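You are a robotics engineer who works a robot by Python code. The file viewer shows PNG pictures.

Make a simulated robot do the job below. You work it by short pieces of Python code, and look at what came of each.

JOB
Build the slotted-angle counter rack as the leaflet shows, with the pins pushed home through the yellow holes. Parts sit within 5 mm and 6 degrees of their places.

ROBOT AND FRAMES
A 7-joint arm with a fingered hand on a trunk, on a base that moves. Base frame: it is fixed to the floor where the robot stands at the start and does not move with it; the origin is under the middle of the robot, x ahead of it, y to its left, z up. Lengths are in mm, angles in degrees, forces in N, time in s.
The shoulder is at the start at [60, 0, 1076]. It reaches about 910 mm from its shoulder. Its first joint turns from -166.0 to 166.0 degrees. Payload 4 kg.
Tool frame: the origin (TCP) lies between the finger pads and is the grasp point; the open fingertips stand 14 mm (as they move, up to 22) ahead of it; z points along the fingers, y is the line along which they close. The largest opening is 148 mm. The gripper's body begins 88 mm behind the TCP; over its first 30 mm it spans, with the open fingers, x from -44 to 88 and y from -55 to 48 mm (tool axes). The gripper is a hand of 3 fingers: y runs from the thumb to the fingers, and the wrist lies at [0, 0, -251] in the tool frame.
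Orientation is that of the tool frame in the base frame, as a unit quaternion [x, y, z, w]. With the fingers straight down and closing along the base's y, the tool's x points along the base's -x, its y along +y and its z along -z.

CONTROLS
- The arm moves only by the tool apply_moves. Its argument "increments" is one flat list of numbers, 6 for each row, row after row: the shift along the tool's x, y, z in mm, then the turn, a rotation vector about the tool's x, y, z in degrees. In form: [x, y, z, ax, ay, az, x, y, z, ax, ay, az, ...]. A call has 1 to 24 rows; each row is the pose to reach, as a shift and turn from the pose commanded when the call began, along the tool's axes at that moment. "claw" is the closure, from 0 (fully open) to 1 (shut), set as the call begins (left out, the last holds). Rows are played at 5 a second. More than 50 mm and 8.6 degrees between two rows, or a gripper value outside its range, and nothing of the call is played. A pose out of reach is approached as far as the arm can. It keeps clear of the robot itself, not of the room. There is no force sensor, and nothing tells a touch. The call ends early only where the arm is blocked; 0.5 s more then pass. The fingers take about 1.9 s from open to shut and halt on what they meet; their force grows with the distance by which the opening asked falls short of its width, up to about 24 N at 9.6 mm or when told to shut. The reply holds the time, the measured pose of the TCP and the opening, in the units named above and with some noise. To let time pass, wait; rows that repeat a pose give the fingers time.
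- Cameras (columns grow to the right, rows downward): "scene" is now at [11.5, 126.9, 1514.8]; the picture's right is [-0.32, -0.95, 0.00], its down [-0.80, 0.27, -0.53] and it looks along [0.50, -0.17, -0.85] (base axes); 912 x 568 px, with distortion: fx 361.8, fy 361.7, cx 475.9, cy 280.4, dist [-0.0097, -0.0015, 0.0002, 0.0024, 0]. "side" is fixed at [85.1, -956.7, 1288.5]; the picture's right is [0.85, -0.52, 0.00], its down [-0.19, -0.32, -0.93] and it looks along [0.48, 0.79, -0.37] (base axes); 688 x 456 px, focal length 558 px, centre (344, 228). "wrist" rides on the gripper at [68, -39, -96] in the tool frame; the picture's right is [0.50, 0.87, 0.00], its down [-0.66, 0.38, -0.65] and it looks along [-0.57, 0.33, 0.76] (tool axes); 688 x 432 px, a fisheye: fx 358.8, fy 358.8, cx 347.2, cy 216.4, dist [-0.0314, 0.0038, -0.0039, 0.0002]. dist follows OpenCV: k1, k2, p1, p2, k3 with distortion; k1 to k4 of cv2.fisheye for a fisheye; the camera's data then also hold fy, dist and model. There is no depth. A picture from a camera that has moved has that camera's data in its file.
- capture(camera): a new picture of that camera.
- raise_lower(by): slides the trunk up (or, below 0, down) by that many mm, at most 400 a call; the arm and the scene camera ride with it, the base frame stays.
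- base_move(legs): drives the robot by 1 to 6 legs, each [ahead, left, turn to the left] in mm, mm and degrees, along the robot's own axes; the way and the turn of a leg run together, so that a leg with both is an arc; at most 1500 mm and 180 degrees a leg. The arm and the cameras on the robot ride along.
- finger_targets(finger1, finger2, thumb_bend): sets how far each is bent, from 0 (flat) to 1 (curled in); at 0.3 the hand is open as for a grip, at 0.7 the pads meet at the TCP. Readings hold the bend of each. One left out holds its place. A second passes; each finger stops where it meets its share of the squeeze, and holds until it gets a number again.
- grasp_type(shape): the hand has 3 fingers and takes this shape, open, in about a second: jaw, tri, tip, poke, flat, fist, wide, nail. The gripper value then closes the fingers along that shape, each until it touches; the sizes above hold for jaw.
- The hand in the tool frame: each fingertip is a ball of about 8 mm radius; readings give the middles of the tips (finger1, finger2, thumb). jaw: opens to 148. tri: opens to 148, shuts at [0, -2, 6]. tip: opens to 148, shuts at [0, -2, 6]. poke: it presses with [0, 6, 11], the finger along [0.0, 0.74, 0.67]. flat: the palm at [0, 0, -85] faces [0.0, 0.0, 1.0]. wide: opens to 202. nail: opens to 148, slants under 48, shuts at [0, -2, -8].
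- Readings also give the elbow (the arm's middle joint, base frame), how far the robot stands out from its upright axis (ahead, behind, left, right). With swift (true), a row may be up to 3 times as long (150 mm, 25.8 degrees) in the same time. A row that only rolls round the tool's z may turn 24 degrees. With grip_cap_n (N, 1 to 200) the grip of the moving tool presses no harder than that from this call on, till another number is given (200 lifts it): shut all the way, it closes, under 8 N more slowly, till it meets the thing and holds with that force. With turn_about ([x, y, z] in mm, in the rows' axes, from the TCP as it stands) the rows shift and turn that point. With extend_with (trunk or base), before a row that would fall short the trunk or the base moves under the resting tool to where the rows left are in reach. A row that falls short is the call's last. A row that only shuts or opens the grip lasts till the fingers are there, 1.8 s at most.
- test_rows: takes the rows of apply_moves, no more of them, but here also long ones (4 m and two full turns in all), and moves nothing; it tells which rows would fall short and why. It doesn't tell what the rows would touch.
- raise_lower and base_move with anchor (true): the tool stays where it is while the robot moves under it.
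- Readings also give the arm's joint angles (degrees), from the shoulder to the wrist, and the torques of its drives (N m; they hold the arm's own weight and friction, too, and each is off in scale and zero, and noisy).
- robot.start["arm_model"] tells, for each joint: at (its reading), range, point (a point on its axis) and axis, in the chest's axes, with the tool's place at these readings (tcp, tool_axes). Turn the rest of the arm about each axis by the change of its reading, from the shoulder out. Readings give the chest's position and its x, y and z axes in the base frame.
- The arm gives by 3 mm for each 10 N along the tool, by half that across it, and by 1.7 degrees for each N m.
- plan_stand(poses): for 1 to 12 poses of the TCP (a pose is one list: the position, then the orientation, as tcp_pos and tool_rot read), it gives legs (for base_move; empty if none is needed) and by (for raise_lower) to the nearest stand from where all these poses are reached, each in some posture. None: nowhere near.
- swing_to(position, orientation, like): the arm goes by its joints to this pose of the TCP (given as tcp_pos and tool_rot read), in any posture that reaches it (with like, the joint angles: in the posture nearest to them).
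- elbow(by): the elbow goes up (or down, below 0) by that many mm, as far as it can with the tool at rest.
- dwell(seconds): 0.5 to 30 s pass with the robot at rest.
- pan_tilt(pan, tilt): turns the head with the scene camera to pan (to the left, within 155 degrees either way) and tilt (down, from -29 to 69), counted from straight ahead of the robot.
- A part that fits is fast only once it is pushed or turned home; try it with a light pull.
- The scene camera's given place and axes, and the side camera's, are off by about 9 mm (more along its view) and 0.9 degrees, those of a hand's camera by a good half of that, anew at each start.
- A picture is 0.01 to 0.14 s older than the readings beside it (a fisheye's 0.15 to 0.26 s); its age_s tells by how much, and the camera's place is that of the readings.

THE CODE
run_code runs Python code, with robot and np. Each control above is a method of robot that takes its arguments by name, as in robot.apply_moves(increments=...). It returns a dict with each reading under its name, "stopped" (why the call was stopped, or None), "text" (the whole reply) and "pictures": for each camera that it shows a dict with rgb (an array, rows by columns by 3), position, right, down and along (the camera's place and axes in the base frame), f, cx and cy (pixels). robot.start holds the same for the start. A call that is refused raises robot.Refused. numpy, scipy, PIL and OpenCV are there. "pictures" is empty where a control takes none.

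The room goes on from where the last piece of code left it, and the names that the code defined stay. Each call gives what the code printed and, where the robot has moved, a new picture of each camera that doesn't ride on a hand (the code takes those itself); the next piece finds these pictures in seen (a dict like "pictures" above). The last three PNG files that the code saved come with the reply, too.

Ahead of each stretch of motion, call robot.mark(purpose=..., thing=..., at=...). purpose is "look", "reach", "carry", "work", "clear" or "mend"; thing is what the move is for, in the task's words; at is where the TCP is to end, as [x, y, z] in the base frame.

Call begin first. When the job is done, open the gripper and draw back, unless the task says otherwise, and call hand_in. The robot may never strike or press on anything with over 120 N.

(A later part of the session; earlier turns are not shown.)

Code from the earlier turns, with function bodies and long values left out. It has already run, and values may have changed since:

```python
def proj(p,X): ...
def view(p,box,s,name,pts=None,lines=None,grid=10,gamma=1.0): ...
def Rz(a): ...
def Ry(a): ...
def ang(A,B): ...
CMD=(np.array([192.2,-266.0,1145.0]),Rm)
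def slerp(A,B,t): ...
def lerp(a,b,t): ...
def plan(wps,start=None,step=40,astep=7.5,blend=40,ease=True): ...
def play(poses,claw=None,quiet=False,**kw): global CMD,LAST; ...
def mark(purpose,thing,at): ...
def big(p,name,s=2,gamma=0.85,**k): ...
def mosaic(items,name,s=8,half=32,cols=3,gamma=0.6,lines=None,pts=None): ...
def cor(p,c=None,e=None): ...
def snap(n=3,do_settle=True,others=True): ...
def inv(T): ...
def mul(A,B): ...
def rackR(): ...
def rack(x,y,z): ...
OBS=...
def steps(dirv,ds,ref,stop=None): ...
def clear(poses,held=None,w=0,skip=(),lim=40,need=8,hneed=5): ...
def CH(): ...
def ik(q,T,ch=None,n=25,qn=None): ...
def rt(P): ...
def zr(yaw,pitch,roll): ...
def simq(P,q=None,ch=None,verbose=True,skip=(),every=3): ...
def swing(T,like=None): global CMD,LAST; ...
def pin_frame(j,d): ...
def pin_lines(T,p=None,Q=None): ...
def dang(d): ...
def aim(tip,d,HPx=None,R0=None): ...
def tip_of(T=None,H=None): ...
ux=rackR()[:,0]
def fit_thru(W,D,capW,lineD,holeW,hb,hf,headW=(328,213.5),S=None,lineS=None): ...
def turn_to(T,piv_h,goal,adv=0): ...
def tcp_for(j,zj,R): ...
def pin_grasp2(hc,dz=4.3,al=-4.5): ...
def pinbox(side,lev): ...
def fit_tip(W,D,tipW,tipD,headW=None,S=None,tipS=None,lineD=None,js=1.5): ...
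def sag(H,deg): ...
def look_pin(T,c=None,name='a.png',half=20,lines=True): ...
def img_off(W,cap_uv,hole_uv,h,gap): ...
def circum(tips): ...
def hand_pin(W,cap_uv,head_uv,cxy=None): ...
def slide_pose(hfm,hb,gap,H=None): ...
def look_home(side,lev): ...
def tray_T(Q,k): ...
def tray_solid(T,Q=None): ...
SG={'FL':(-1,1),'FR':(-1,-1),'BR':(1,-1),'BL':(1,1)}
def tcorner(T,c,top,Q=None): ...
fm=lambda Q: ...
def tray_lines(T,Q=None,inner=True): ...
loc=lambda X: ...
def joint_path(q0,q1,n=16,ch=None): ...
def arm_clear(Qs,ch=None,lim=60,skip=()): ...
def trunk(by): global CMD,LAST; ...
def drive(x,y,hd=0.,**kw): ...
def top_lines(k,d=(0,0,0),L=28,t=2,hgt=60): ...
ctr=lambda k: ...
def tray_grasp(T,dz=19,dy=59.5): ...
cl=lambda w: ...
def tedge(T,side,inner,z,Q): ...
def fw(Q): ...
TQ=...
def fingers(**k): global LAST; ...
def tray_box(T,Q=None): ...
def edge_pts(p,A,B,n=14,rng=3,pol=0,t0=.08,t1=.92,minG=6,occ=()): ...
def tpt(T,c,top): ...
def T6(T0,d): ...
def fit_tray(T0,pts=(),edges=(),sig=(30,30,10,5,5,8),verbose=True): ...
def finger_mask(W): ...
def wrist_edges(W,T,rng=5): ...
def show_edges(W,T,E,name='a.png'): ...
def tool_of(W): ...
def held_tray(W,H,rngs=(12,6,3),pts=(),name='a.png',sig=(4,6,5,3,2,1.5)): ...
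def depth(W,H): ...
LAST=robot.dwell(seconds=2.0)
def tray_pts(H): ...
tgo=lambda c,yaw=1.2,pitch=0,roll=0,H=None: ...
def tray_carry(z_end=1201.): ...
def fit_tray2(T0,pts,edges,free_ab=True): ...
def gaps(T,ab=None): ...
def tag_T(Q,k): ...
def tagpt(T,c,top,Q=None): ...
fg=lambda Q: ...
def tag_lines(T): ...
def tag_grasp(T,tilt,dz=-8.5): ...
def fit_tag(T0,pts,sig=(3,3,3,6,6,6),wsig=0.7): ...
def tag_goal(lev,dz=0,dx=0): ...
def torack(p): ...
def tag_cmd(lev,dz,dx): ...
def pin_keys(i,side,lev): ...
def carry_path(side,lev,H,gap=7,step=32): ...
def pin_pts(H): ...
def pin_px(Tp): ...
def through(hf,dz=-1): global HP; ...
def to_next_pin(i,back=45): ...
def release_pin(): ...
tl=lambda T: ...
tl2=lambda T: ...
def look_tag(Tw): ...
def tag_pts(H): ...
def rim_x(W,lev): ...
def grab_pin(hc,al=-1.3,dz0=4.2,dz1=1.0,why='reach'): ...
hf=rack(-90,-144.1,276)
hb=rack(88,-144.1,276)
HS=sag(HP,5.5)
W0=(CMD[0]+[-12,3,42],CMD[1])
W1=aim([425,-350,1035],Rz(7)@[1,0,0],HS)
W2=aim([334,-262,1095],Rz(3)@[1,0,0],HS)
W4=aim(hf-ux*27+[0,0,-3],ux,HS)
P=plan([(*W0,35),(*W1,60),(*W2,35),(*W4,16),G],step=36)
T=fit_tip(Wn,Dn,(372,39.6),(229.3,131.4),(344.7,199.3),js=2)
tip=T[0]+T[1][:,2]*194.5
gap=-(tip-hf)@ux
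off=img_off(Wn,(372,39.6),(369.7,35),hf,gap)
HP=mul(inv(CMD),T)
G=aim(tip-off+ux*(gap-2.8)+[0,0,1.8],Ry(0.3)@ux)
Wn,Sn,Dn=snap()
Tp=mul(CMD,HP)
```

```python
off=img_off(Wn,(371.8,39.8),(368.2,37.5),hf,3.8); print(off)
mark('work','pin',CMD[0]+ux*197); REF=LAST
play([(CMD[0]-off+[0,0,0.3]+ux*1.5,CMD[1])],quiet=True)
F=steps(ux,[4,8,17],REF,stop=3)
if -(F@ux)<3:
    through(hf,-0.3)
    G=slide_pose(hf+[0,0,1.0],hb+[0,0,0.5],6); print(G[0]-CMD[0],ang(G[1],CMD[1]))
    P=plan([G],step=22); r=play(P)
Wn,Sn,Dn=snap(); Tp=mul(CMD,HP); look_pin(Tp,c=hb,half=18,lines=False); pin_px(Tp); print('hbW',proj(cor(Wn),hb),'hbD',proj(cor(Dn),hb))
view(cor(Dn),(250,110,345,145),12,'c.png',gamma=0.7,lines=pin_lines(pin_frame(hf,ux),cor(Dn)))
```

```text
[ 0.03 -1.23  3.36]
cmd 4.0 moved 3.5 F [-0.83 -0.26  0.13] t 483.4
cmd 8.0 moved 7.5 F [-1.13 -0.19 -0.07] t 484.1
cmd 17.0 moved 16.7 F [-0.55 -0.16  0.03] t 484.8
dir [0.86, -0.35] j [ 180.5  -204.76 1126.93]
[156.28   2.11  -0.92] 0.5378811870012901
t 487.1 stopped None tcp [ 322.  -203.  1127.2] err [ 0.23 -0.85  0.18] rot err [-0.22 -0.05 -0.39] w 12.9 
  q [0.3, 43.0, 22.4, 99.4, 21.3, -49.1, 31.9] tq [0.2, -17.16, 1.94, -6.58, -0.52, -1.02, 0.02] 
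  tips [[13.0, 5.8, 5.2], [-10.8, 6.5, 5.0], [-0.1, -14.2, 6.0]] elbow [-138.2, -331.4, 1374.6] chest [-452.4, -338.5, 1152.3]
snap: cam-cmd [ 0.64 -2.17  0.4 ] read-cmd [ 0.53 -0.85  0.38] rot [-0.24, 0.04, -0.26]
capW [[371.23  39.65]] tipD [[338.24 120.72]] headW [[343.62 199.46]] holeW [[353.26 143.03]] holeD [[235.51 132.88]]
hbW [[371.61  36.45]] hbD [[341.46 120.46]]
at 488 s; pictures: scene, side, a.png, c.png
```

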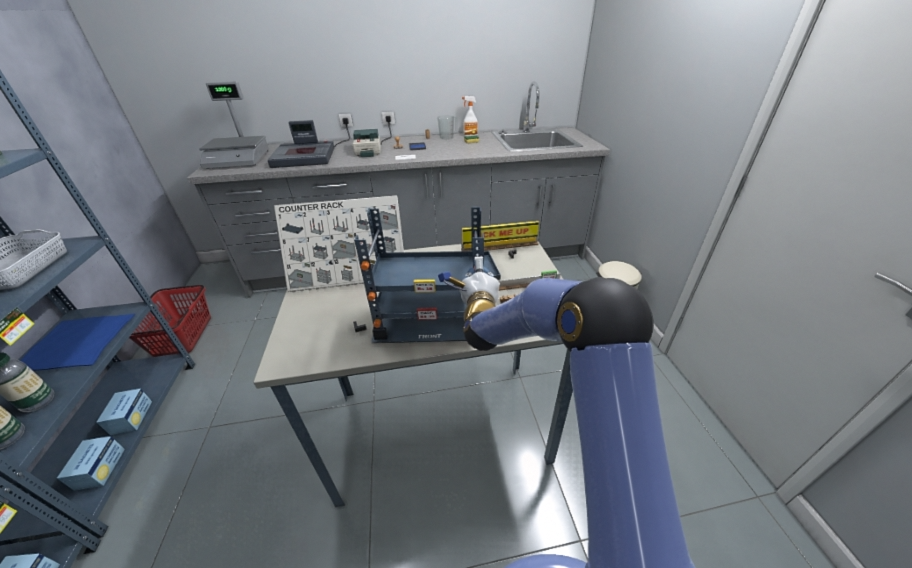

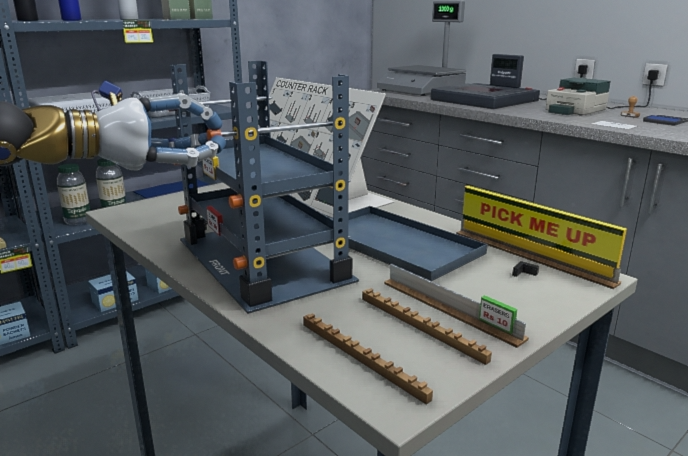

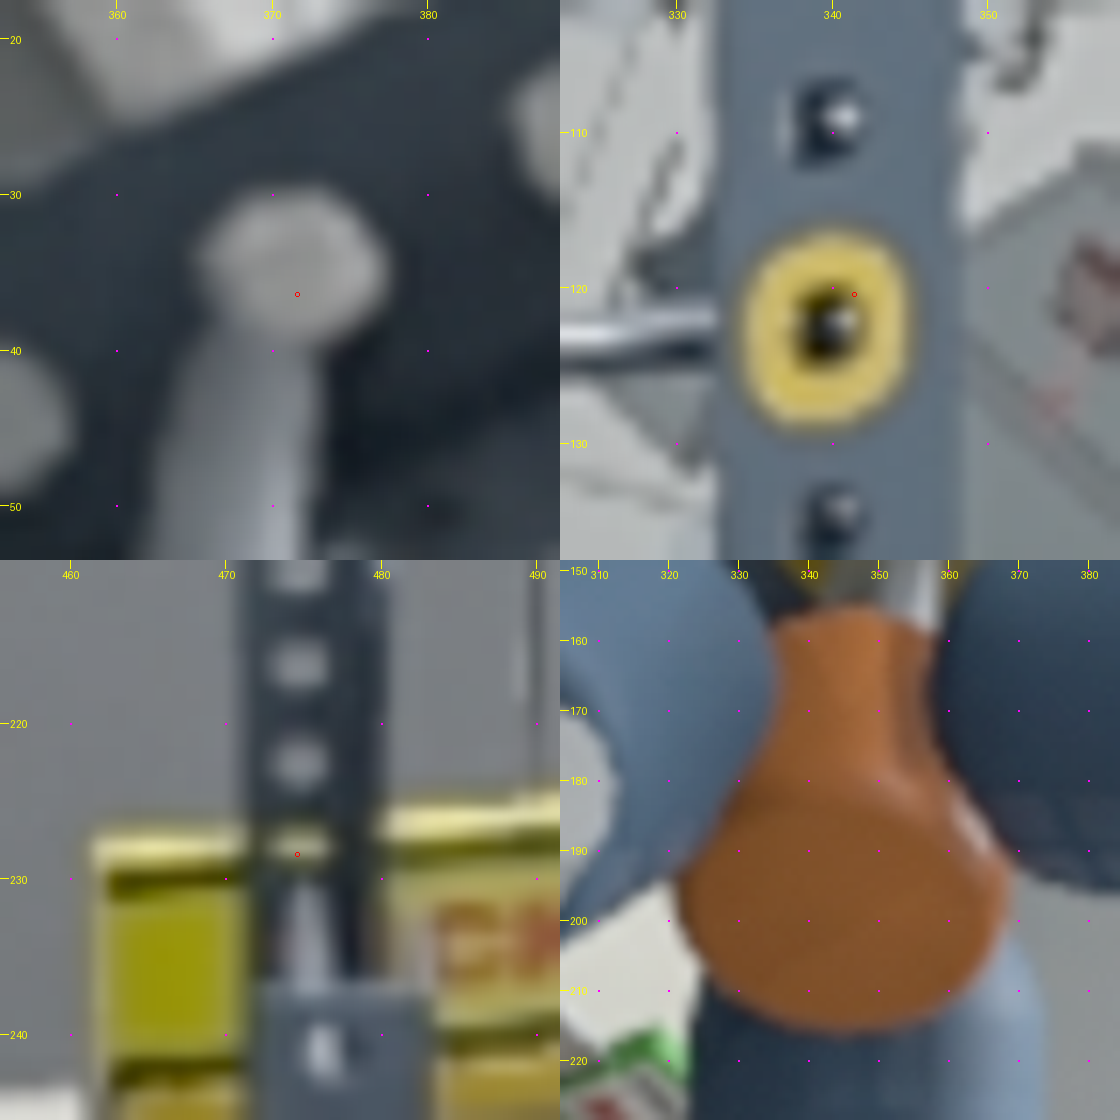

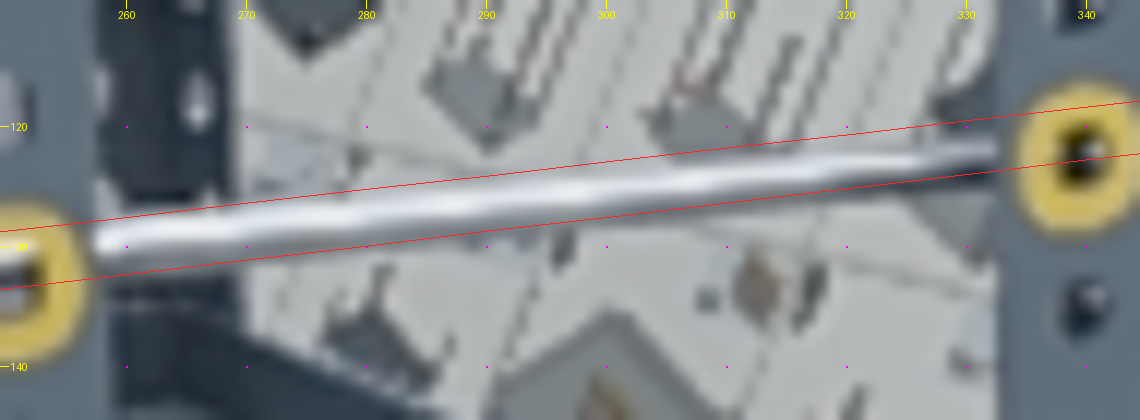

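```python
T=fit_tip(Wn,Dn,(369,41.3),None,(344.7,199.3),lineD=[(260,130.1),(300,126),(330,123)],js=1.5)
tip=T[0]+T[1][:,2]*194.5; HP=mul(inv(CMD),T); gap=-(tip-hb)@ux
off=img_off(Wn,(369,41.3),(371.3,34.8),hb,gap); print(off,gap,tip-hb)
G=turn_to(T,hf,tip-off+[0,0,0.3],adv=gap-2.5); print(G[0]-CMD[0],ang(G[1],CMD[1]))
REF=LAST; r=play([G],quiet=True); togo=(hf-mul(CMD,HP)[0])@ux; print('to go',togo)
steps(ux,[4,9,togo-4,togo-0.8,togo+0.6],REF,stop=3)
Wn,Sn,Dn=snap(do_settle=False); look_home(-1,2)
```

```text
n 12 rms 0.18
   j [0.43, -0.15, -0.38] +- [0.51, 0.69, 0.95]
   a [-0.78, 0.15] +- [0.22, 0.26]
  res [-0.3, -0.2, -0.0, 0.2, -0.2, 0.0, -0.0]
pin junction [ 336.4  -202.42 1126.55] dir [1.05, -0.72] tip [ 530.85 -198.85 1124.12] in hand [ 0.81  1.21 14.56]
[ 0.04 -1.92 -2.68] 6.401109677855946 [-6.39 -0.49 -2.03]
[ 3.9  -0.3  -0.63] 1.1846921574998355
to go 18.98509303146499
cmd 4.0 moved 4.5 F [ 0.46 -0.08 -0.12] t 488.8
cmd 9.0 moved 8.0 F [-1.79 -0.15  0.51] t 489.4
cmd 15.0 moved 14.9 F [ 0.95  0.01 -0.48] t 490.1
cmd 18.2 moved 18.6 F [ 1.84  0.21 -0.42] t 490.6
cmd 19.6 moved 19.6 F [ 0.39 -0.09 -0.37] t 491.0
snap: cam-cmd [-1.19 -1.38 -0.91] read-cmd [ 0.05 -0.56 -0.19] rot [-0.22, 0.05, 0.05]
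at 491 s; pictures: scene, side, a.png
```

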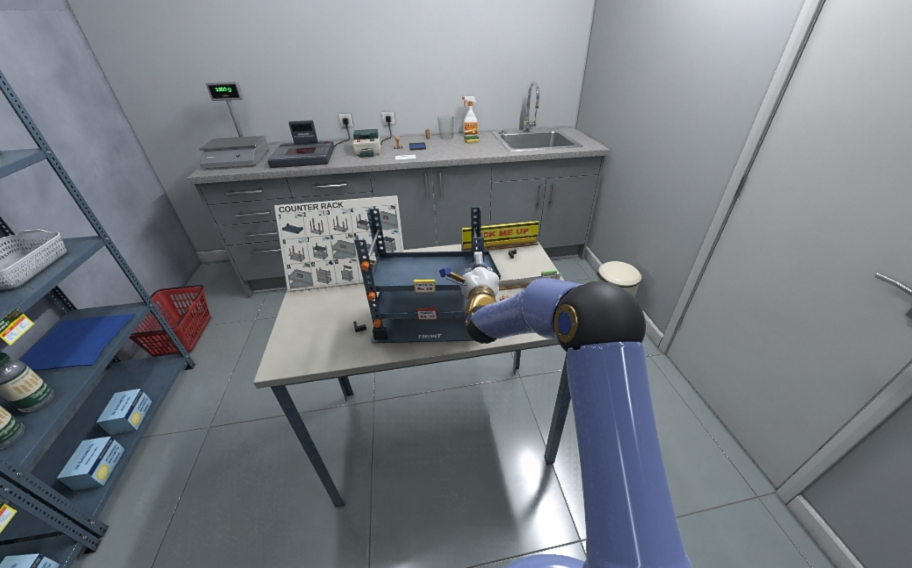

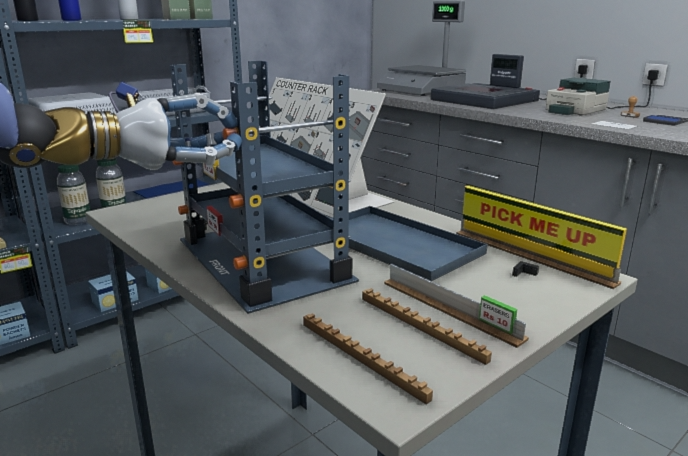

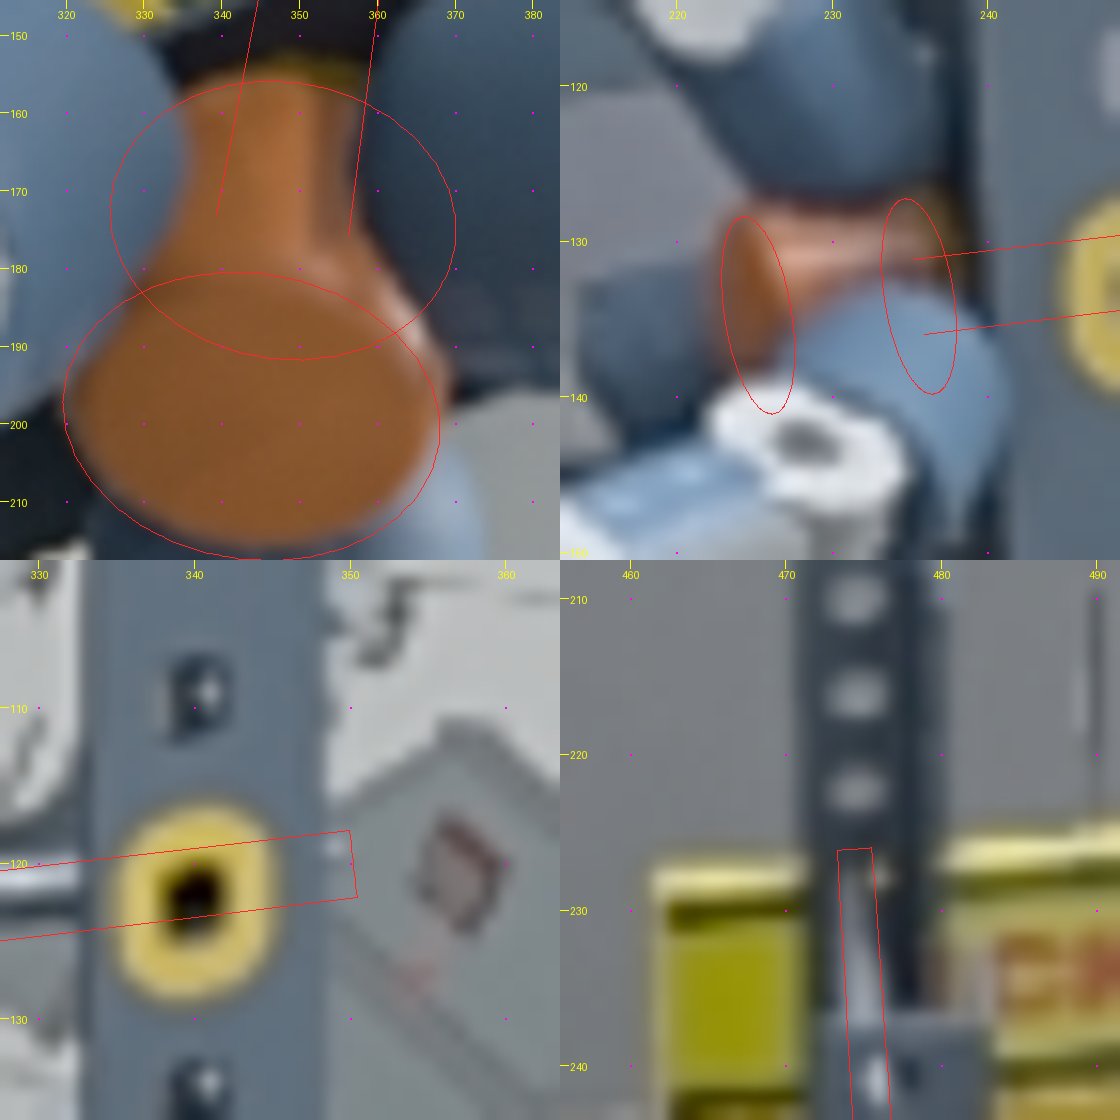

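```python
steps(ux,[1.4],REF)
OBS['pin2R']=(rack(-1,-144.1,275),rackR(),np.array([105.,9,9]))
mark('clear','pin',CMD[0]-ux*90)
A0,A=release_pin()
play([A0]+plan([(A[0]-ux*50,A[1])],start=A0,step=30),quiet=True)
Wn,Sn,Dn=snap(do_settle=False)
L=sum([top_lines(k) for k in('FL','FR','BL','BR')],[])
mosaic([(cor(Dn),rack(-96,s*144.1,76+100*l)) for s in(1,-1) for l in(0,1,2)],'a.png',s=12,half=16,cols=3,gamma=0.7)
mosaic([(cor(Dn),rack(SG[k][0]*80,SG[k][1]*150,340)) for k in('FL','FR','BL','BR')],'b.png',s=10,half=18,cols=4,lines=L,gamma=0.7)
big(cor(Wn),'c.png',2,lines=pin_lines(pin_frame(hf+[0,0,-1],ux),cor(Wn)))
```

```text
cmd 1.4 moved 0.8 F [-0.51 -0.18 -0.21] t 491.4
open 39.2 shift [ 0.01 -0.59 -0.54]
snap: cam-cmd [-0.85 -2.6   1.15] read-cmd [ 0.72 -1.1   1.05] rot [-0.28, -0.05, 0.04]
at 495 s; pictures: scene, side, a.png, b.png, c.png
```

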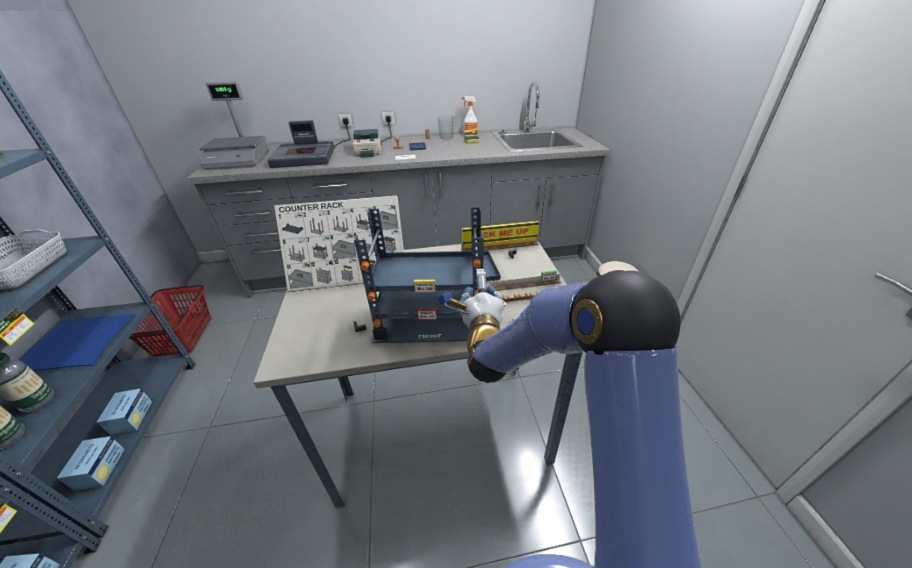

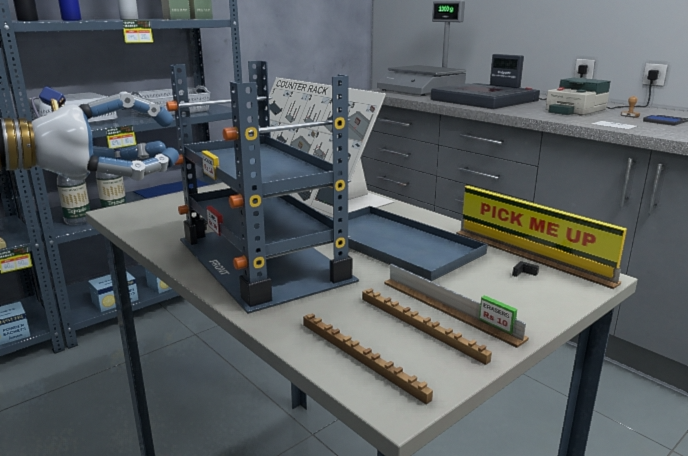

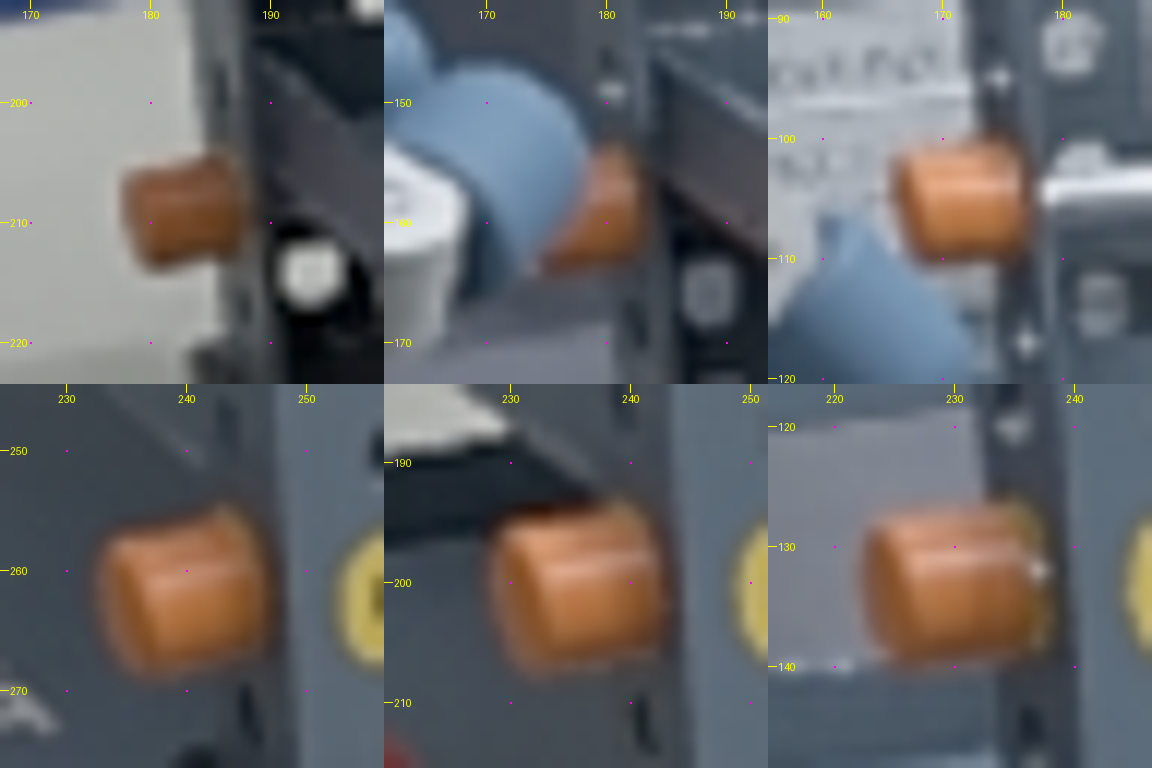

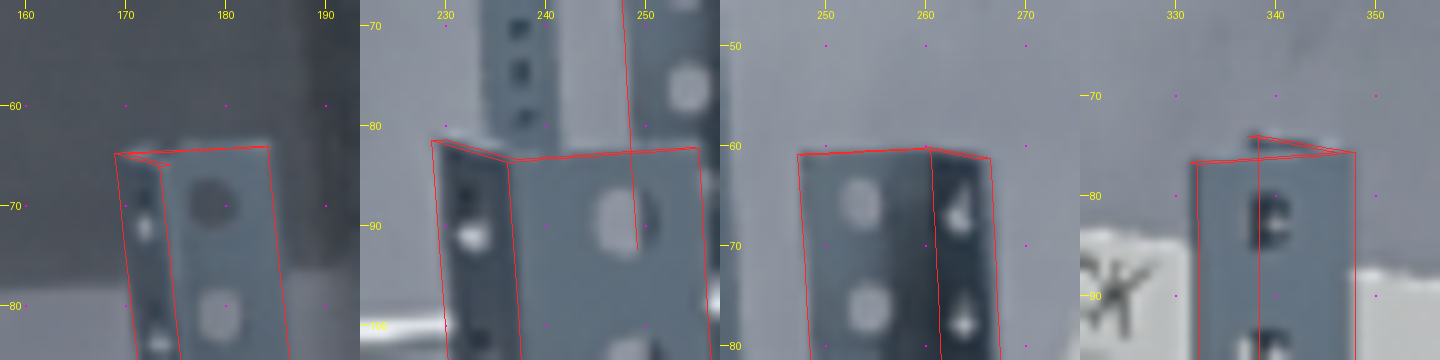

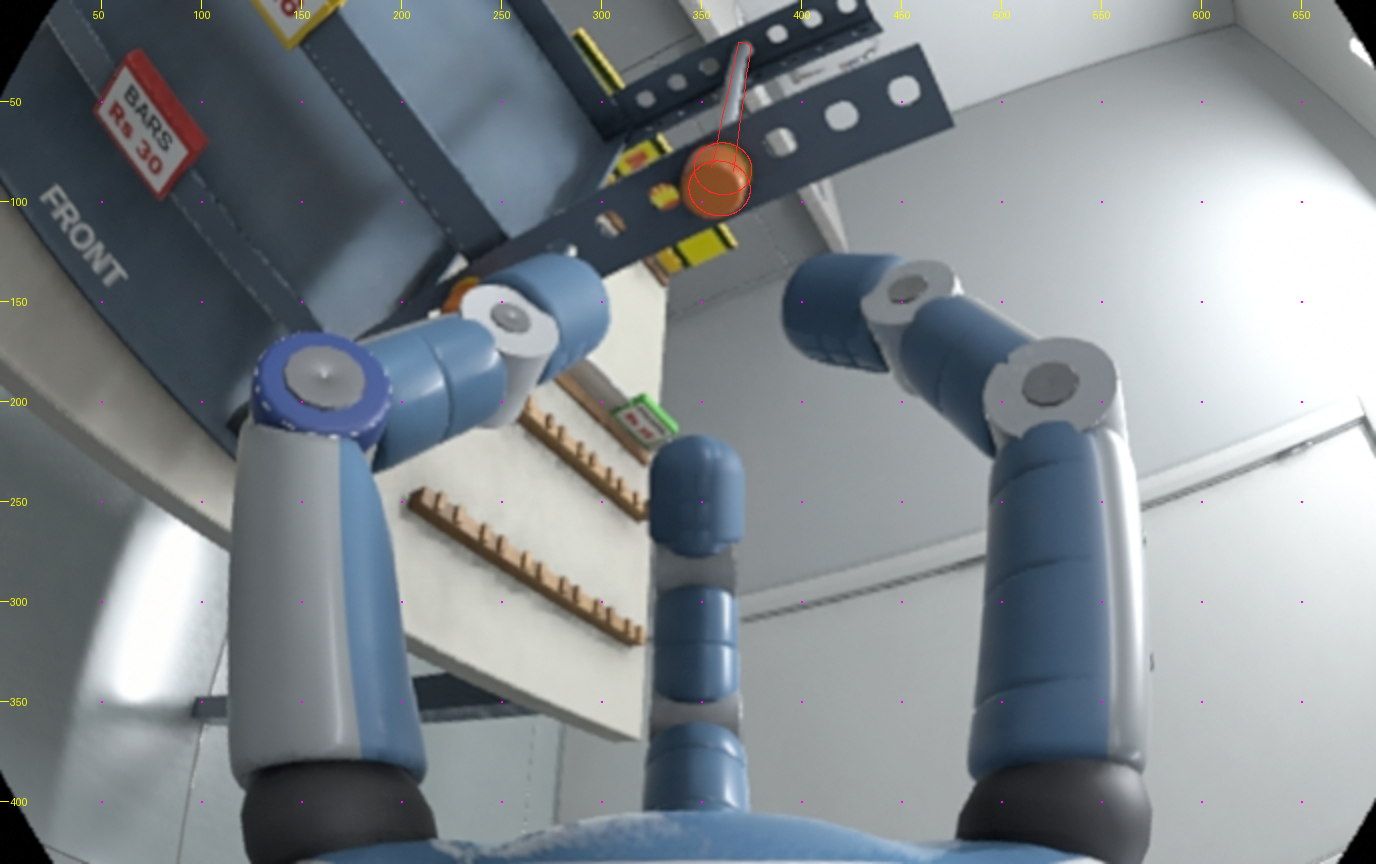

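```python
R0=CMD[1]; rear=hf+[0,0,-1]-ux*17.5; pc=rear-R0[:,2]*14.3
mark('work','pin',pc+ux*2); r=play(plan([(pc-ux*5,R0)],step=22),claw=1); REF=LAST
steps(ux,[4.5,6.5,8],REF,stop=2.5)
Wn,Sn,Dn=snap(do_settle=False); look_home(-1,2)
```

```text
t 496.0 stopped None tcp [ 322.7 -204.6 1128.9] err [ 0.13 -1.51  2.27] rot err [-0.15 -0.02  0.06] w 0.0 
  q [0.7, 43.4, 22.1, 99.2, 18.6, -49.4, 33.6] tq [-0.1, -17.08, 1.99, -5.72, -0.42, -0.99, 0.05] 
  tips [[6.6, 3.6, 6.9], [-7.9, 3.8, 6.9], [1.0, -8.2, 6.6]] elbow [-136.4, -331.8, 1374.3] chest [-452.4, -338.6, 1152.3]
cmd 4.5 moved 5.6 F [-0.48 -0.14  0.31] t 496.7
cmd 6.5 moved 6.2 F [-1.67 -0.04  0.45] t 497.2
cmd 8.0 moved 8.4 F [-4.65 -0.5   1.39] t 497.7
snap: cam-cmd [-1.17 -1.44  1.08] read-cmd [ 0.43 -0.98 -0.33] rot [-0.25, -0.02, 0.04]
at 498 s; pictures: scene, side, a.png
```

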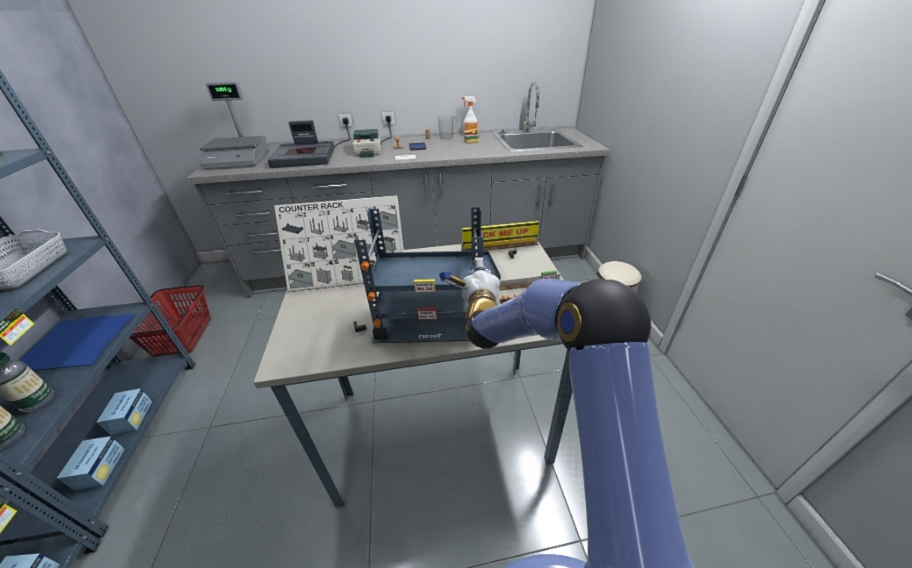

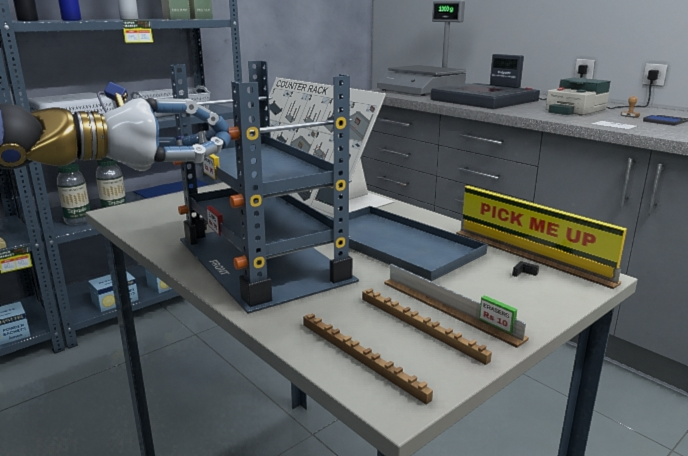

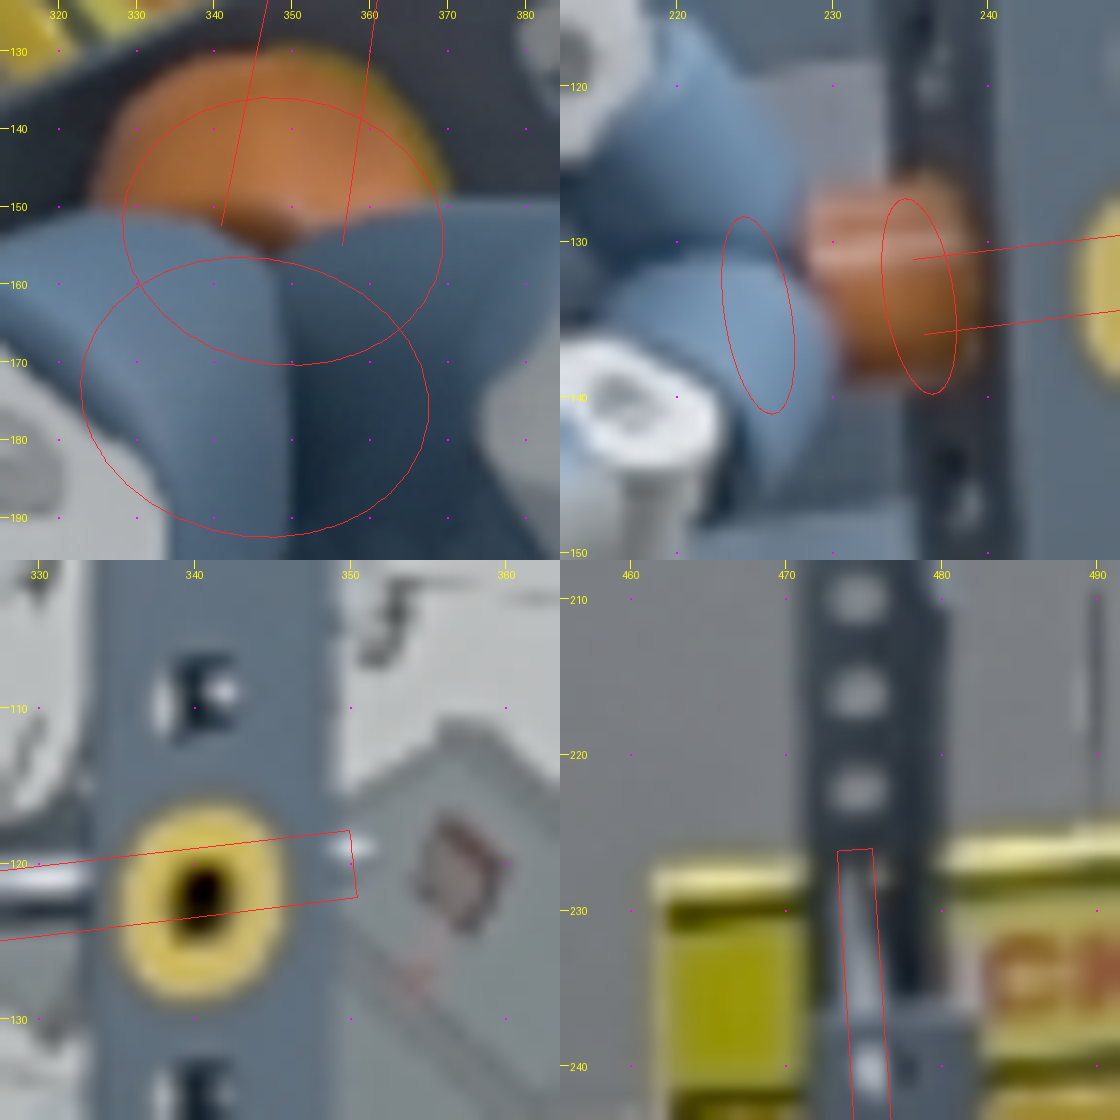

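```python
mark('clear','pin',CMD[0]-ux*75); play(plan([(CMD[0]-ux*75,CMD[1])],step=30),quiet=True)
T1=tray_T(TQ,0); g=tray_grasp(T1,16.2,55.5)
b=np.array(LAST['robot x, y, heading']); sw=(np.array([b[0]+450,b[1]+40,1262.]),zr(6,0,180))
q1,e=ik([-4,5,3,88,0,88,90],sw)
Pj,Qj=joint_path(np.array(LAST['joint angles']),q1); print([np.round(p[0]).astype(int).tolist() for p in Pj]); clear(Pj,w=10); arm_clear(Qj)
mark('reach','tray',g[0]); swing(sw,like=q1); drive(16,-78,0.)
hov=(g[0]+[0,0,28],g[1]); Rg=g[1]
P=plan([(np.array([600,-58,1235.]),slerp(CMD[1],Rg,0.3),70),(np.array([690,-66,1080.]),Rg,70),hov],step=42)
clear(P,w=140,need=4); Qs=simq(P+[g],every=4); arm_clear(Qs); rt(P+[g])
Wtop,Stop,Dtop=snap(do_settle=False)
mosaic([(cor(p),rack(SG[k][0]*80,SG[k][1]*150,343)) for p in(Dtop,Stop) for k in('FL','FR','BL','BR')],'b.png',s=10,half=18,cols=4,lines=L,gamma=0.7)
mosaic([(cor(Dtop),rack(-96,s*144.1,76+100*l)) for s in(1,-1) for l in(0,1,2)],'a.png',s=12,half=16,cols=3,gamma=0.7)
view(cor(Dtop),(310,180,500,290),6,'c.png',lines=tl(T1),gamma=0.7)
```

```text
[[256, -206, 1129], [262, -196, 1127], [264, -187, 1126], [262, -181, 1126], [257, -178, 1128], [248, -177, 1130], [236, -179, 1134], [221, -185, 1140], [202, -193, 1147], [181, -204, 1156], [157, -217, 1168], [131, -231, 1182], [102, -248, 1198], [70, -265, 1217], [35, -282, 1238], [-1, -298, 1262]]
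16 rows; clearances {}
arm clearance {}
t 502.4 stopped None tcp [  -1.9 -299.3 1262.1] err [-0.9 -0.9  0.1] rot err [-0.11 -0.01 -0.16] w 0.0 
  q [-3.3, 5.5, 3.6, 85.7, -0.5, 88.7, 90.5] tq [-0.59, -8.45, -0.17, -6.88, -0.07, 0.08, -0.07] 
  tips [[5.4, 4.4, 6.2], [-5.5, 2.9, 5.2], [-0.4, -4.5, 5.1]] elbow [-324.2, -335.9, 1480.4] chest [-452.4, -338.6, 1152.5]
base [-451.  -338.4   -0.5] -> [9.2, -77.1, 0.5] None tcp [ 462.1  -31.  1262.2] chest [12.5, -78.3, 1151.5]
14 rows; clearances {('trays', 'hand'): (7, 13.0, 5), ('table', 'hand'): (29, 13.0, 5), ('leaflet', 'hand'): (39, 13.0, 15)}
0 [-3  9  3 83 -1 89 89] err 0.0 elbow [ 159.  -71. 1479.]
4 [ 0 36  2 53 -1 91 83] err 0.0 elbow [ 299.  -73. 1404.]
8 [ 0 53  3 47 -2 79 79] err 0.0 elbow [ 364.  -76. 1324.]
12 [ 0 64  3 52 -3 64 79] err 0.0 elbow [ 391.  -77. 1267.]
14 [ 0 68  3 51 -3 61 79] err 0.0 elbow [ 398.  -77. 1244.]
forearm clearance {} max q4 83
arm clearance {}
every row is in reach
snap: cam-cmd [-1.32 -0.46  0.9 ] read-cmd [0. 0. 0.] rot [-0.08, 0.07, -0.12]
at 506 s; pictures: scene, side, b.png, a.png, c.png
```

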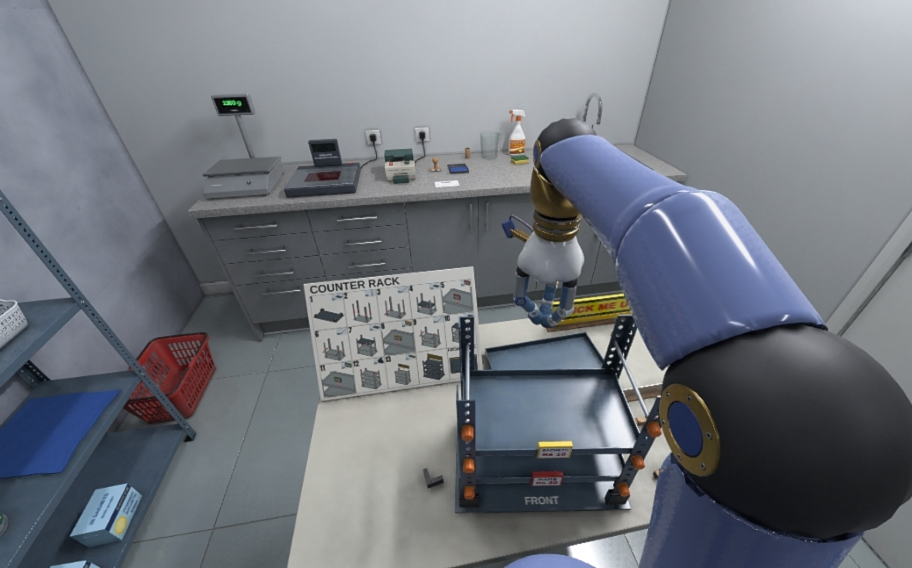

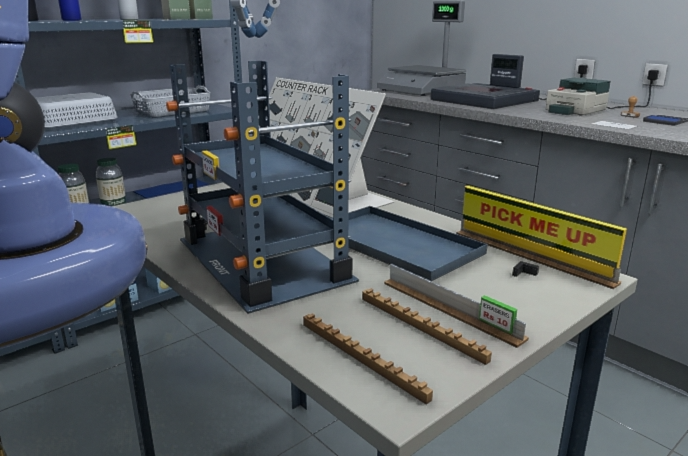

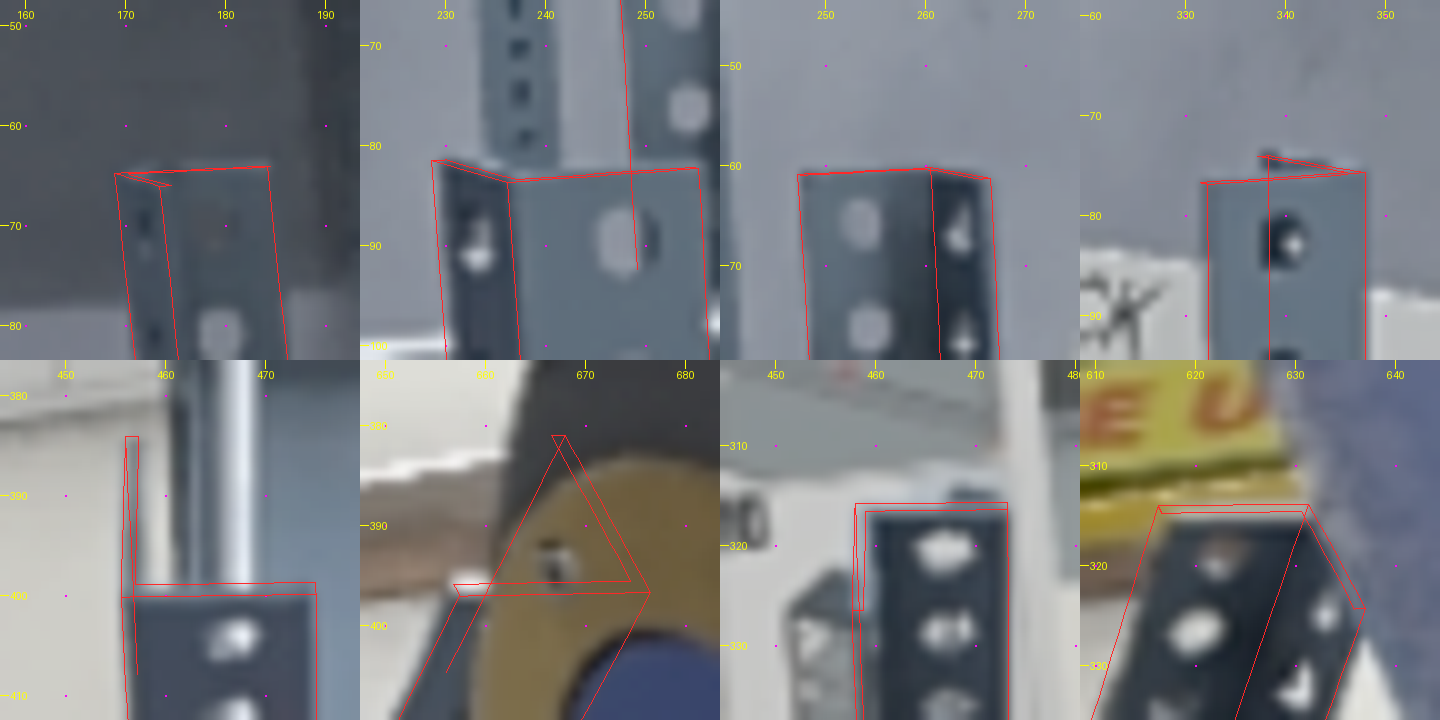

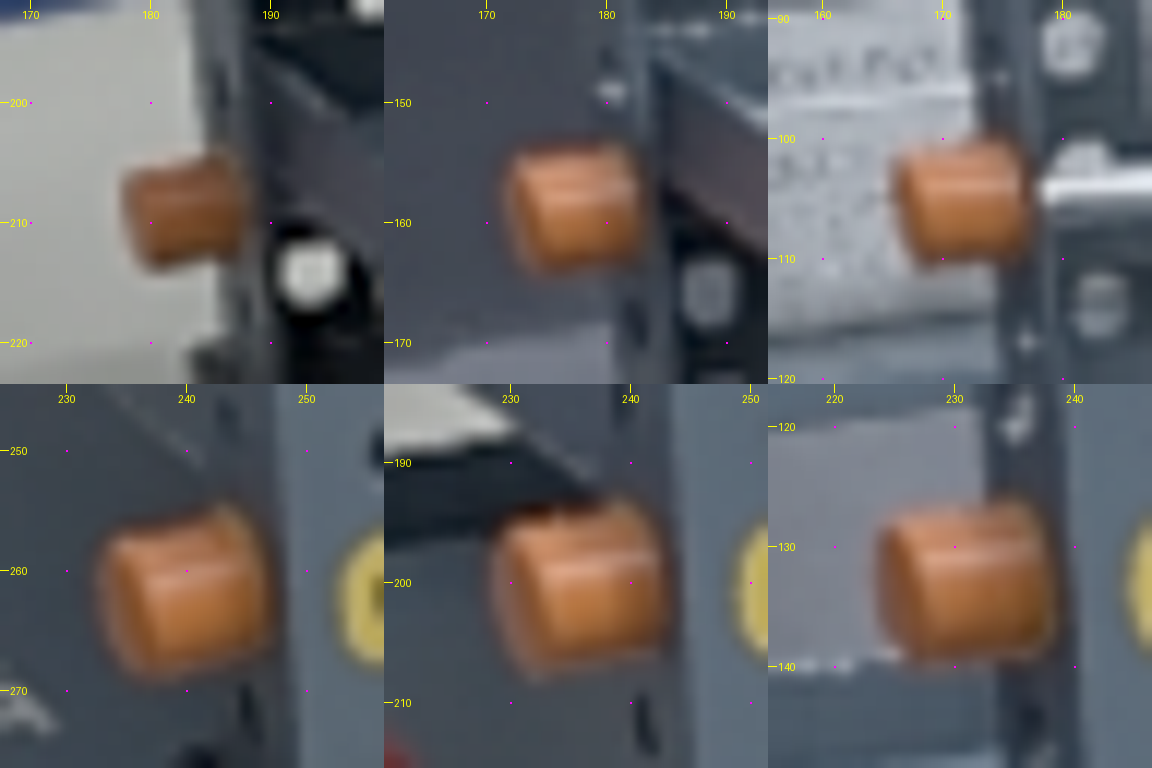

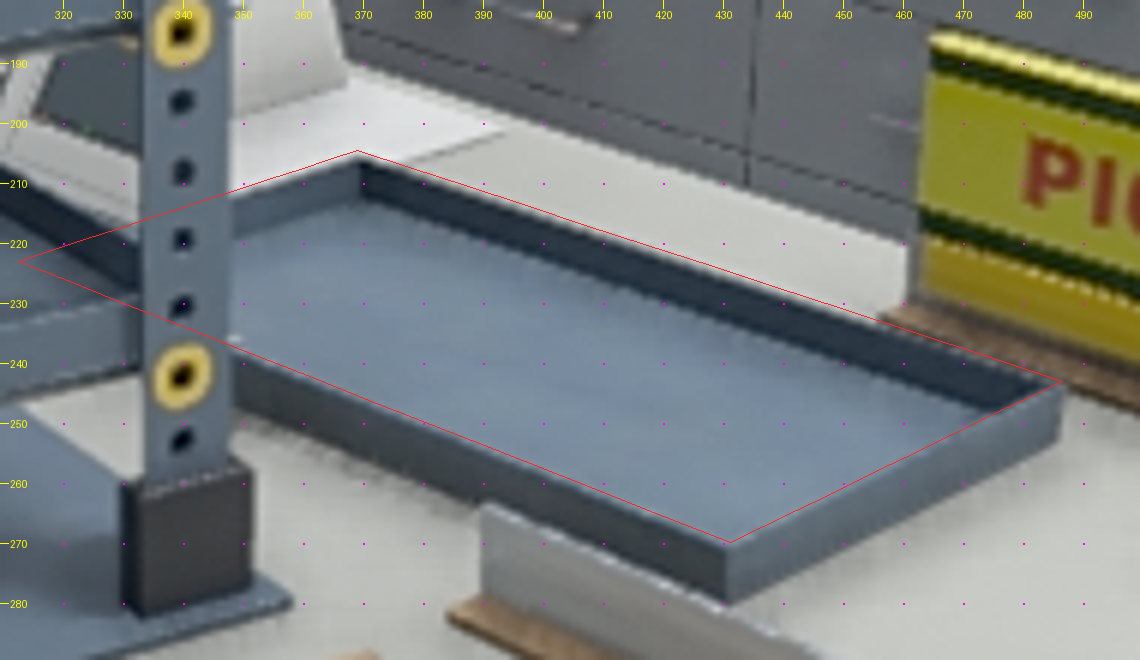

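```python
r=play(P,claw=cl(140)); REF=LAST
Wn,Sn,Dn=snap(); T=T1
for k,rg in enumerate((6,4,3)): E=wrist_edges(Wn,T,rg); T=fit_tray(T1,(),E,sig=(4,4,0.5,0.3,0.3,2),verbose=k==2)
show_edges(Wn,T,E,'a.png'); tw=tool_of(Wn); tips=np.array(LAST['fingertips'])@tw[1].T+tw[0]; print((tips-T[0])@T[1])
```

```text
t 509.7 stopped None tcp [698.3 -66.  893.5] err [ 0.54  0.42 -0.85] rot err [-0.01  0.11 -0.34] w 139.8 
  q [-0.4, 65.5, 0.7, 51.4, -0.7, 63.2, 78.8] tq [-0.21, -20.86, -0.25, -6.19, -0.01, -0.05, -0.02] 
  tips [[67.5, 39.3, 6.2], [-67.1, 39.1, 6.0], [0.4, -78.4, 5.2]] elbow [392.6, -75.9, 1258.4] chest [12.3, -78.7, 1151.5]
snap: cam-cmd [-1.06 -0.72  0.63] read-cmd [ 0.44  0.52 -0.55] rot [0.05, 0.02, -0.33]
n 56 rms 0.97
   d [-2.02, -1.59, 0.98, 0.3, -0.04, -0.08] +- [0.1, 0.24, 0.19, 0.13, 0.14, 0.1]
  centre [ 708.48 -122.53  851.13] yaw,pitch,roll [12.77, -0.04, 0.3]
[[ 69.2   17.8   36.86]
 [-65.4   18.36  37.17]
 [  2.42 135.68  37.38]]
at 510 s; pictures: scene, side, a.png
```

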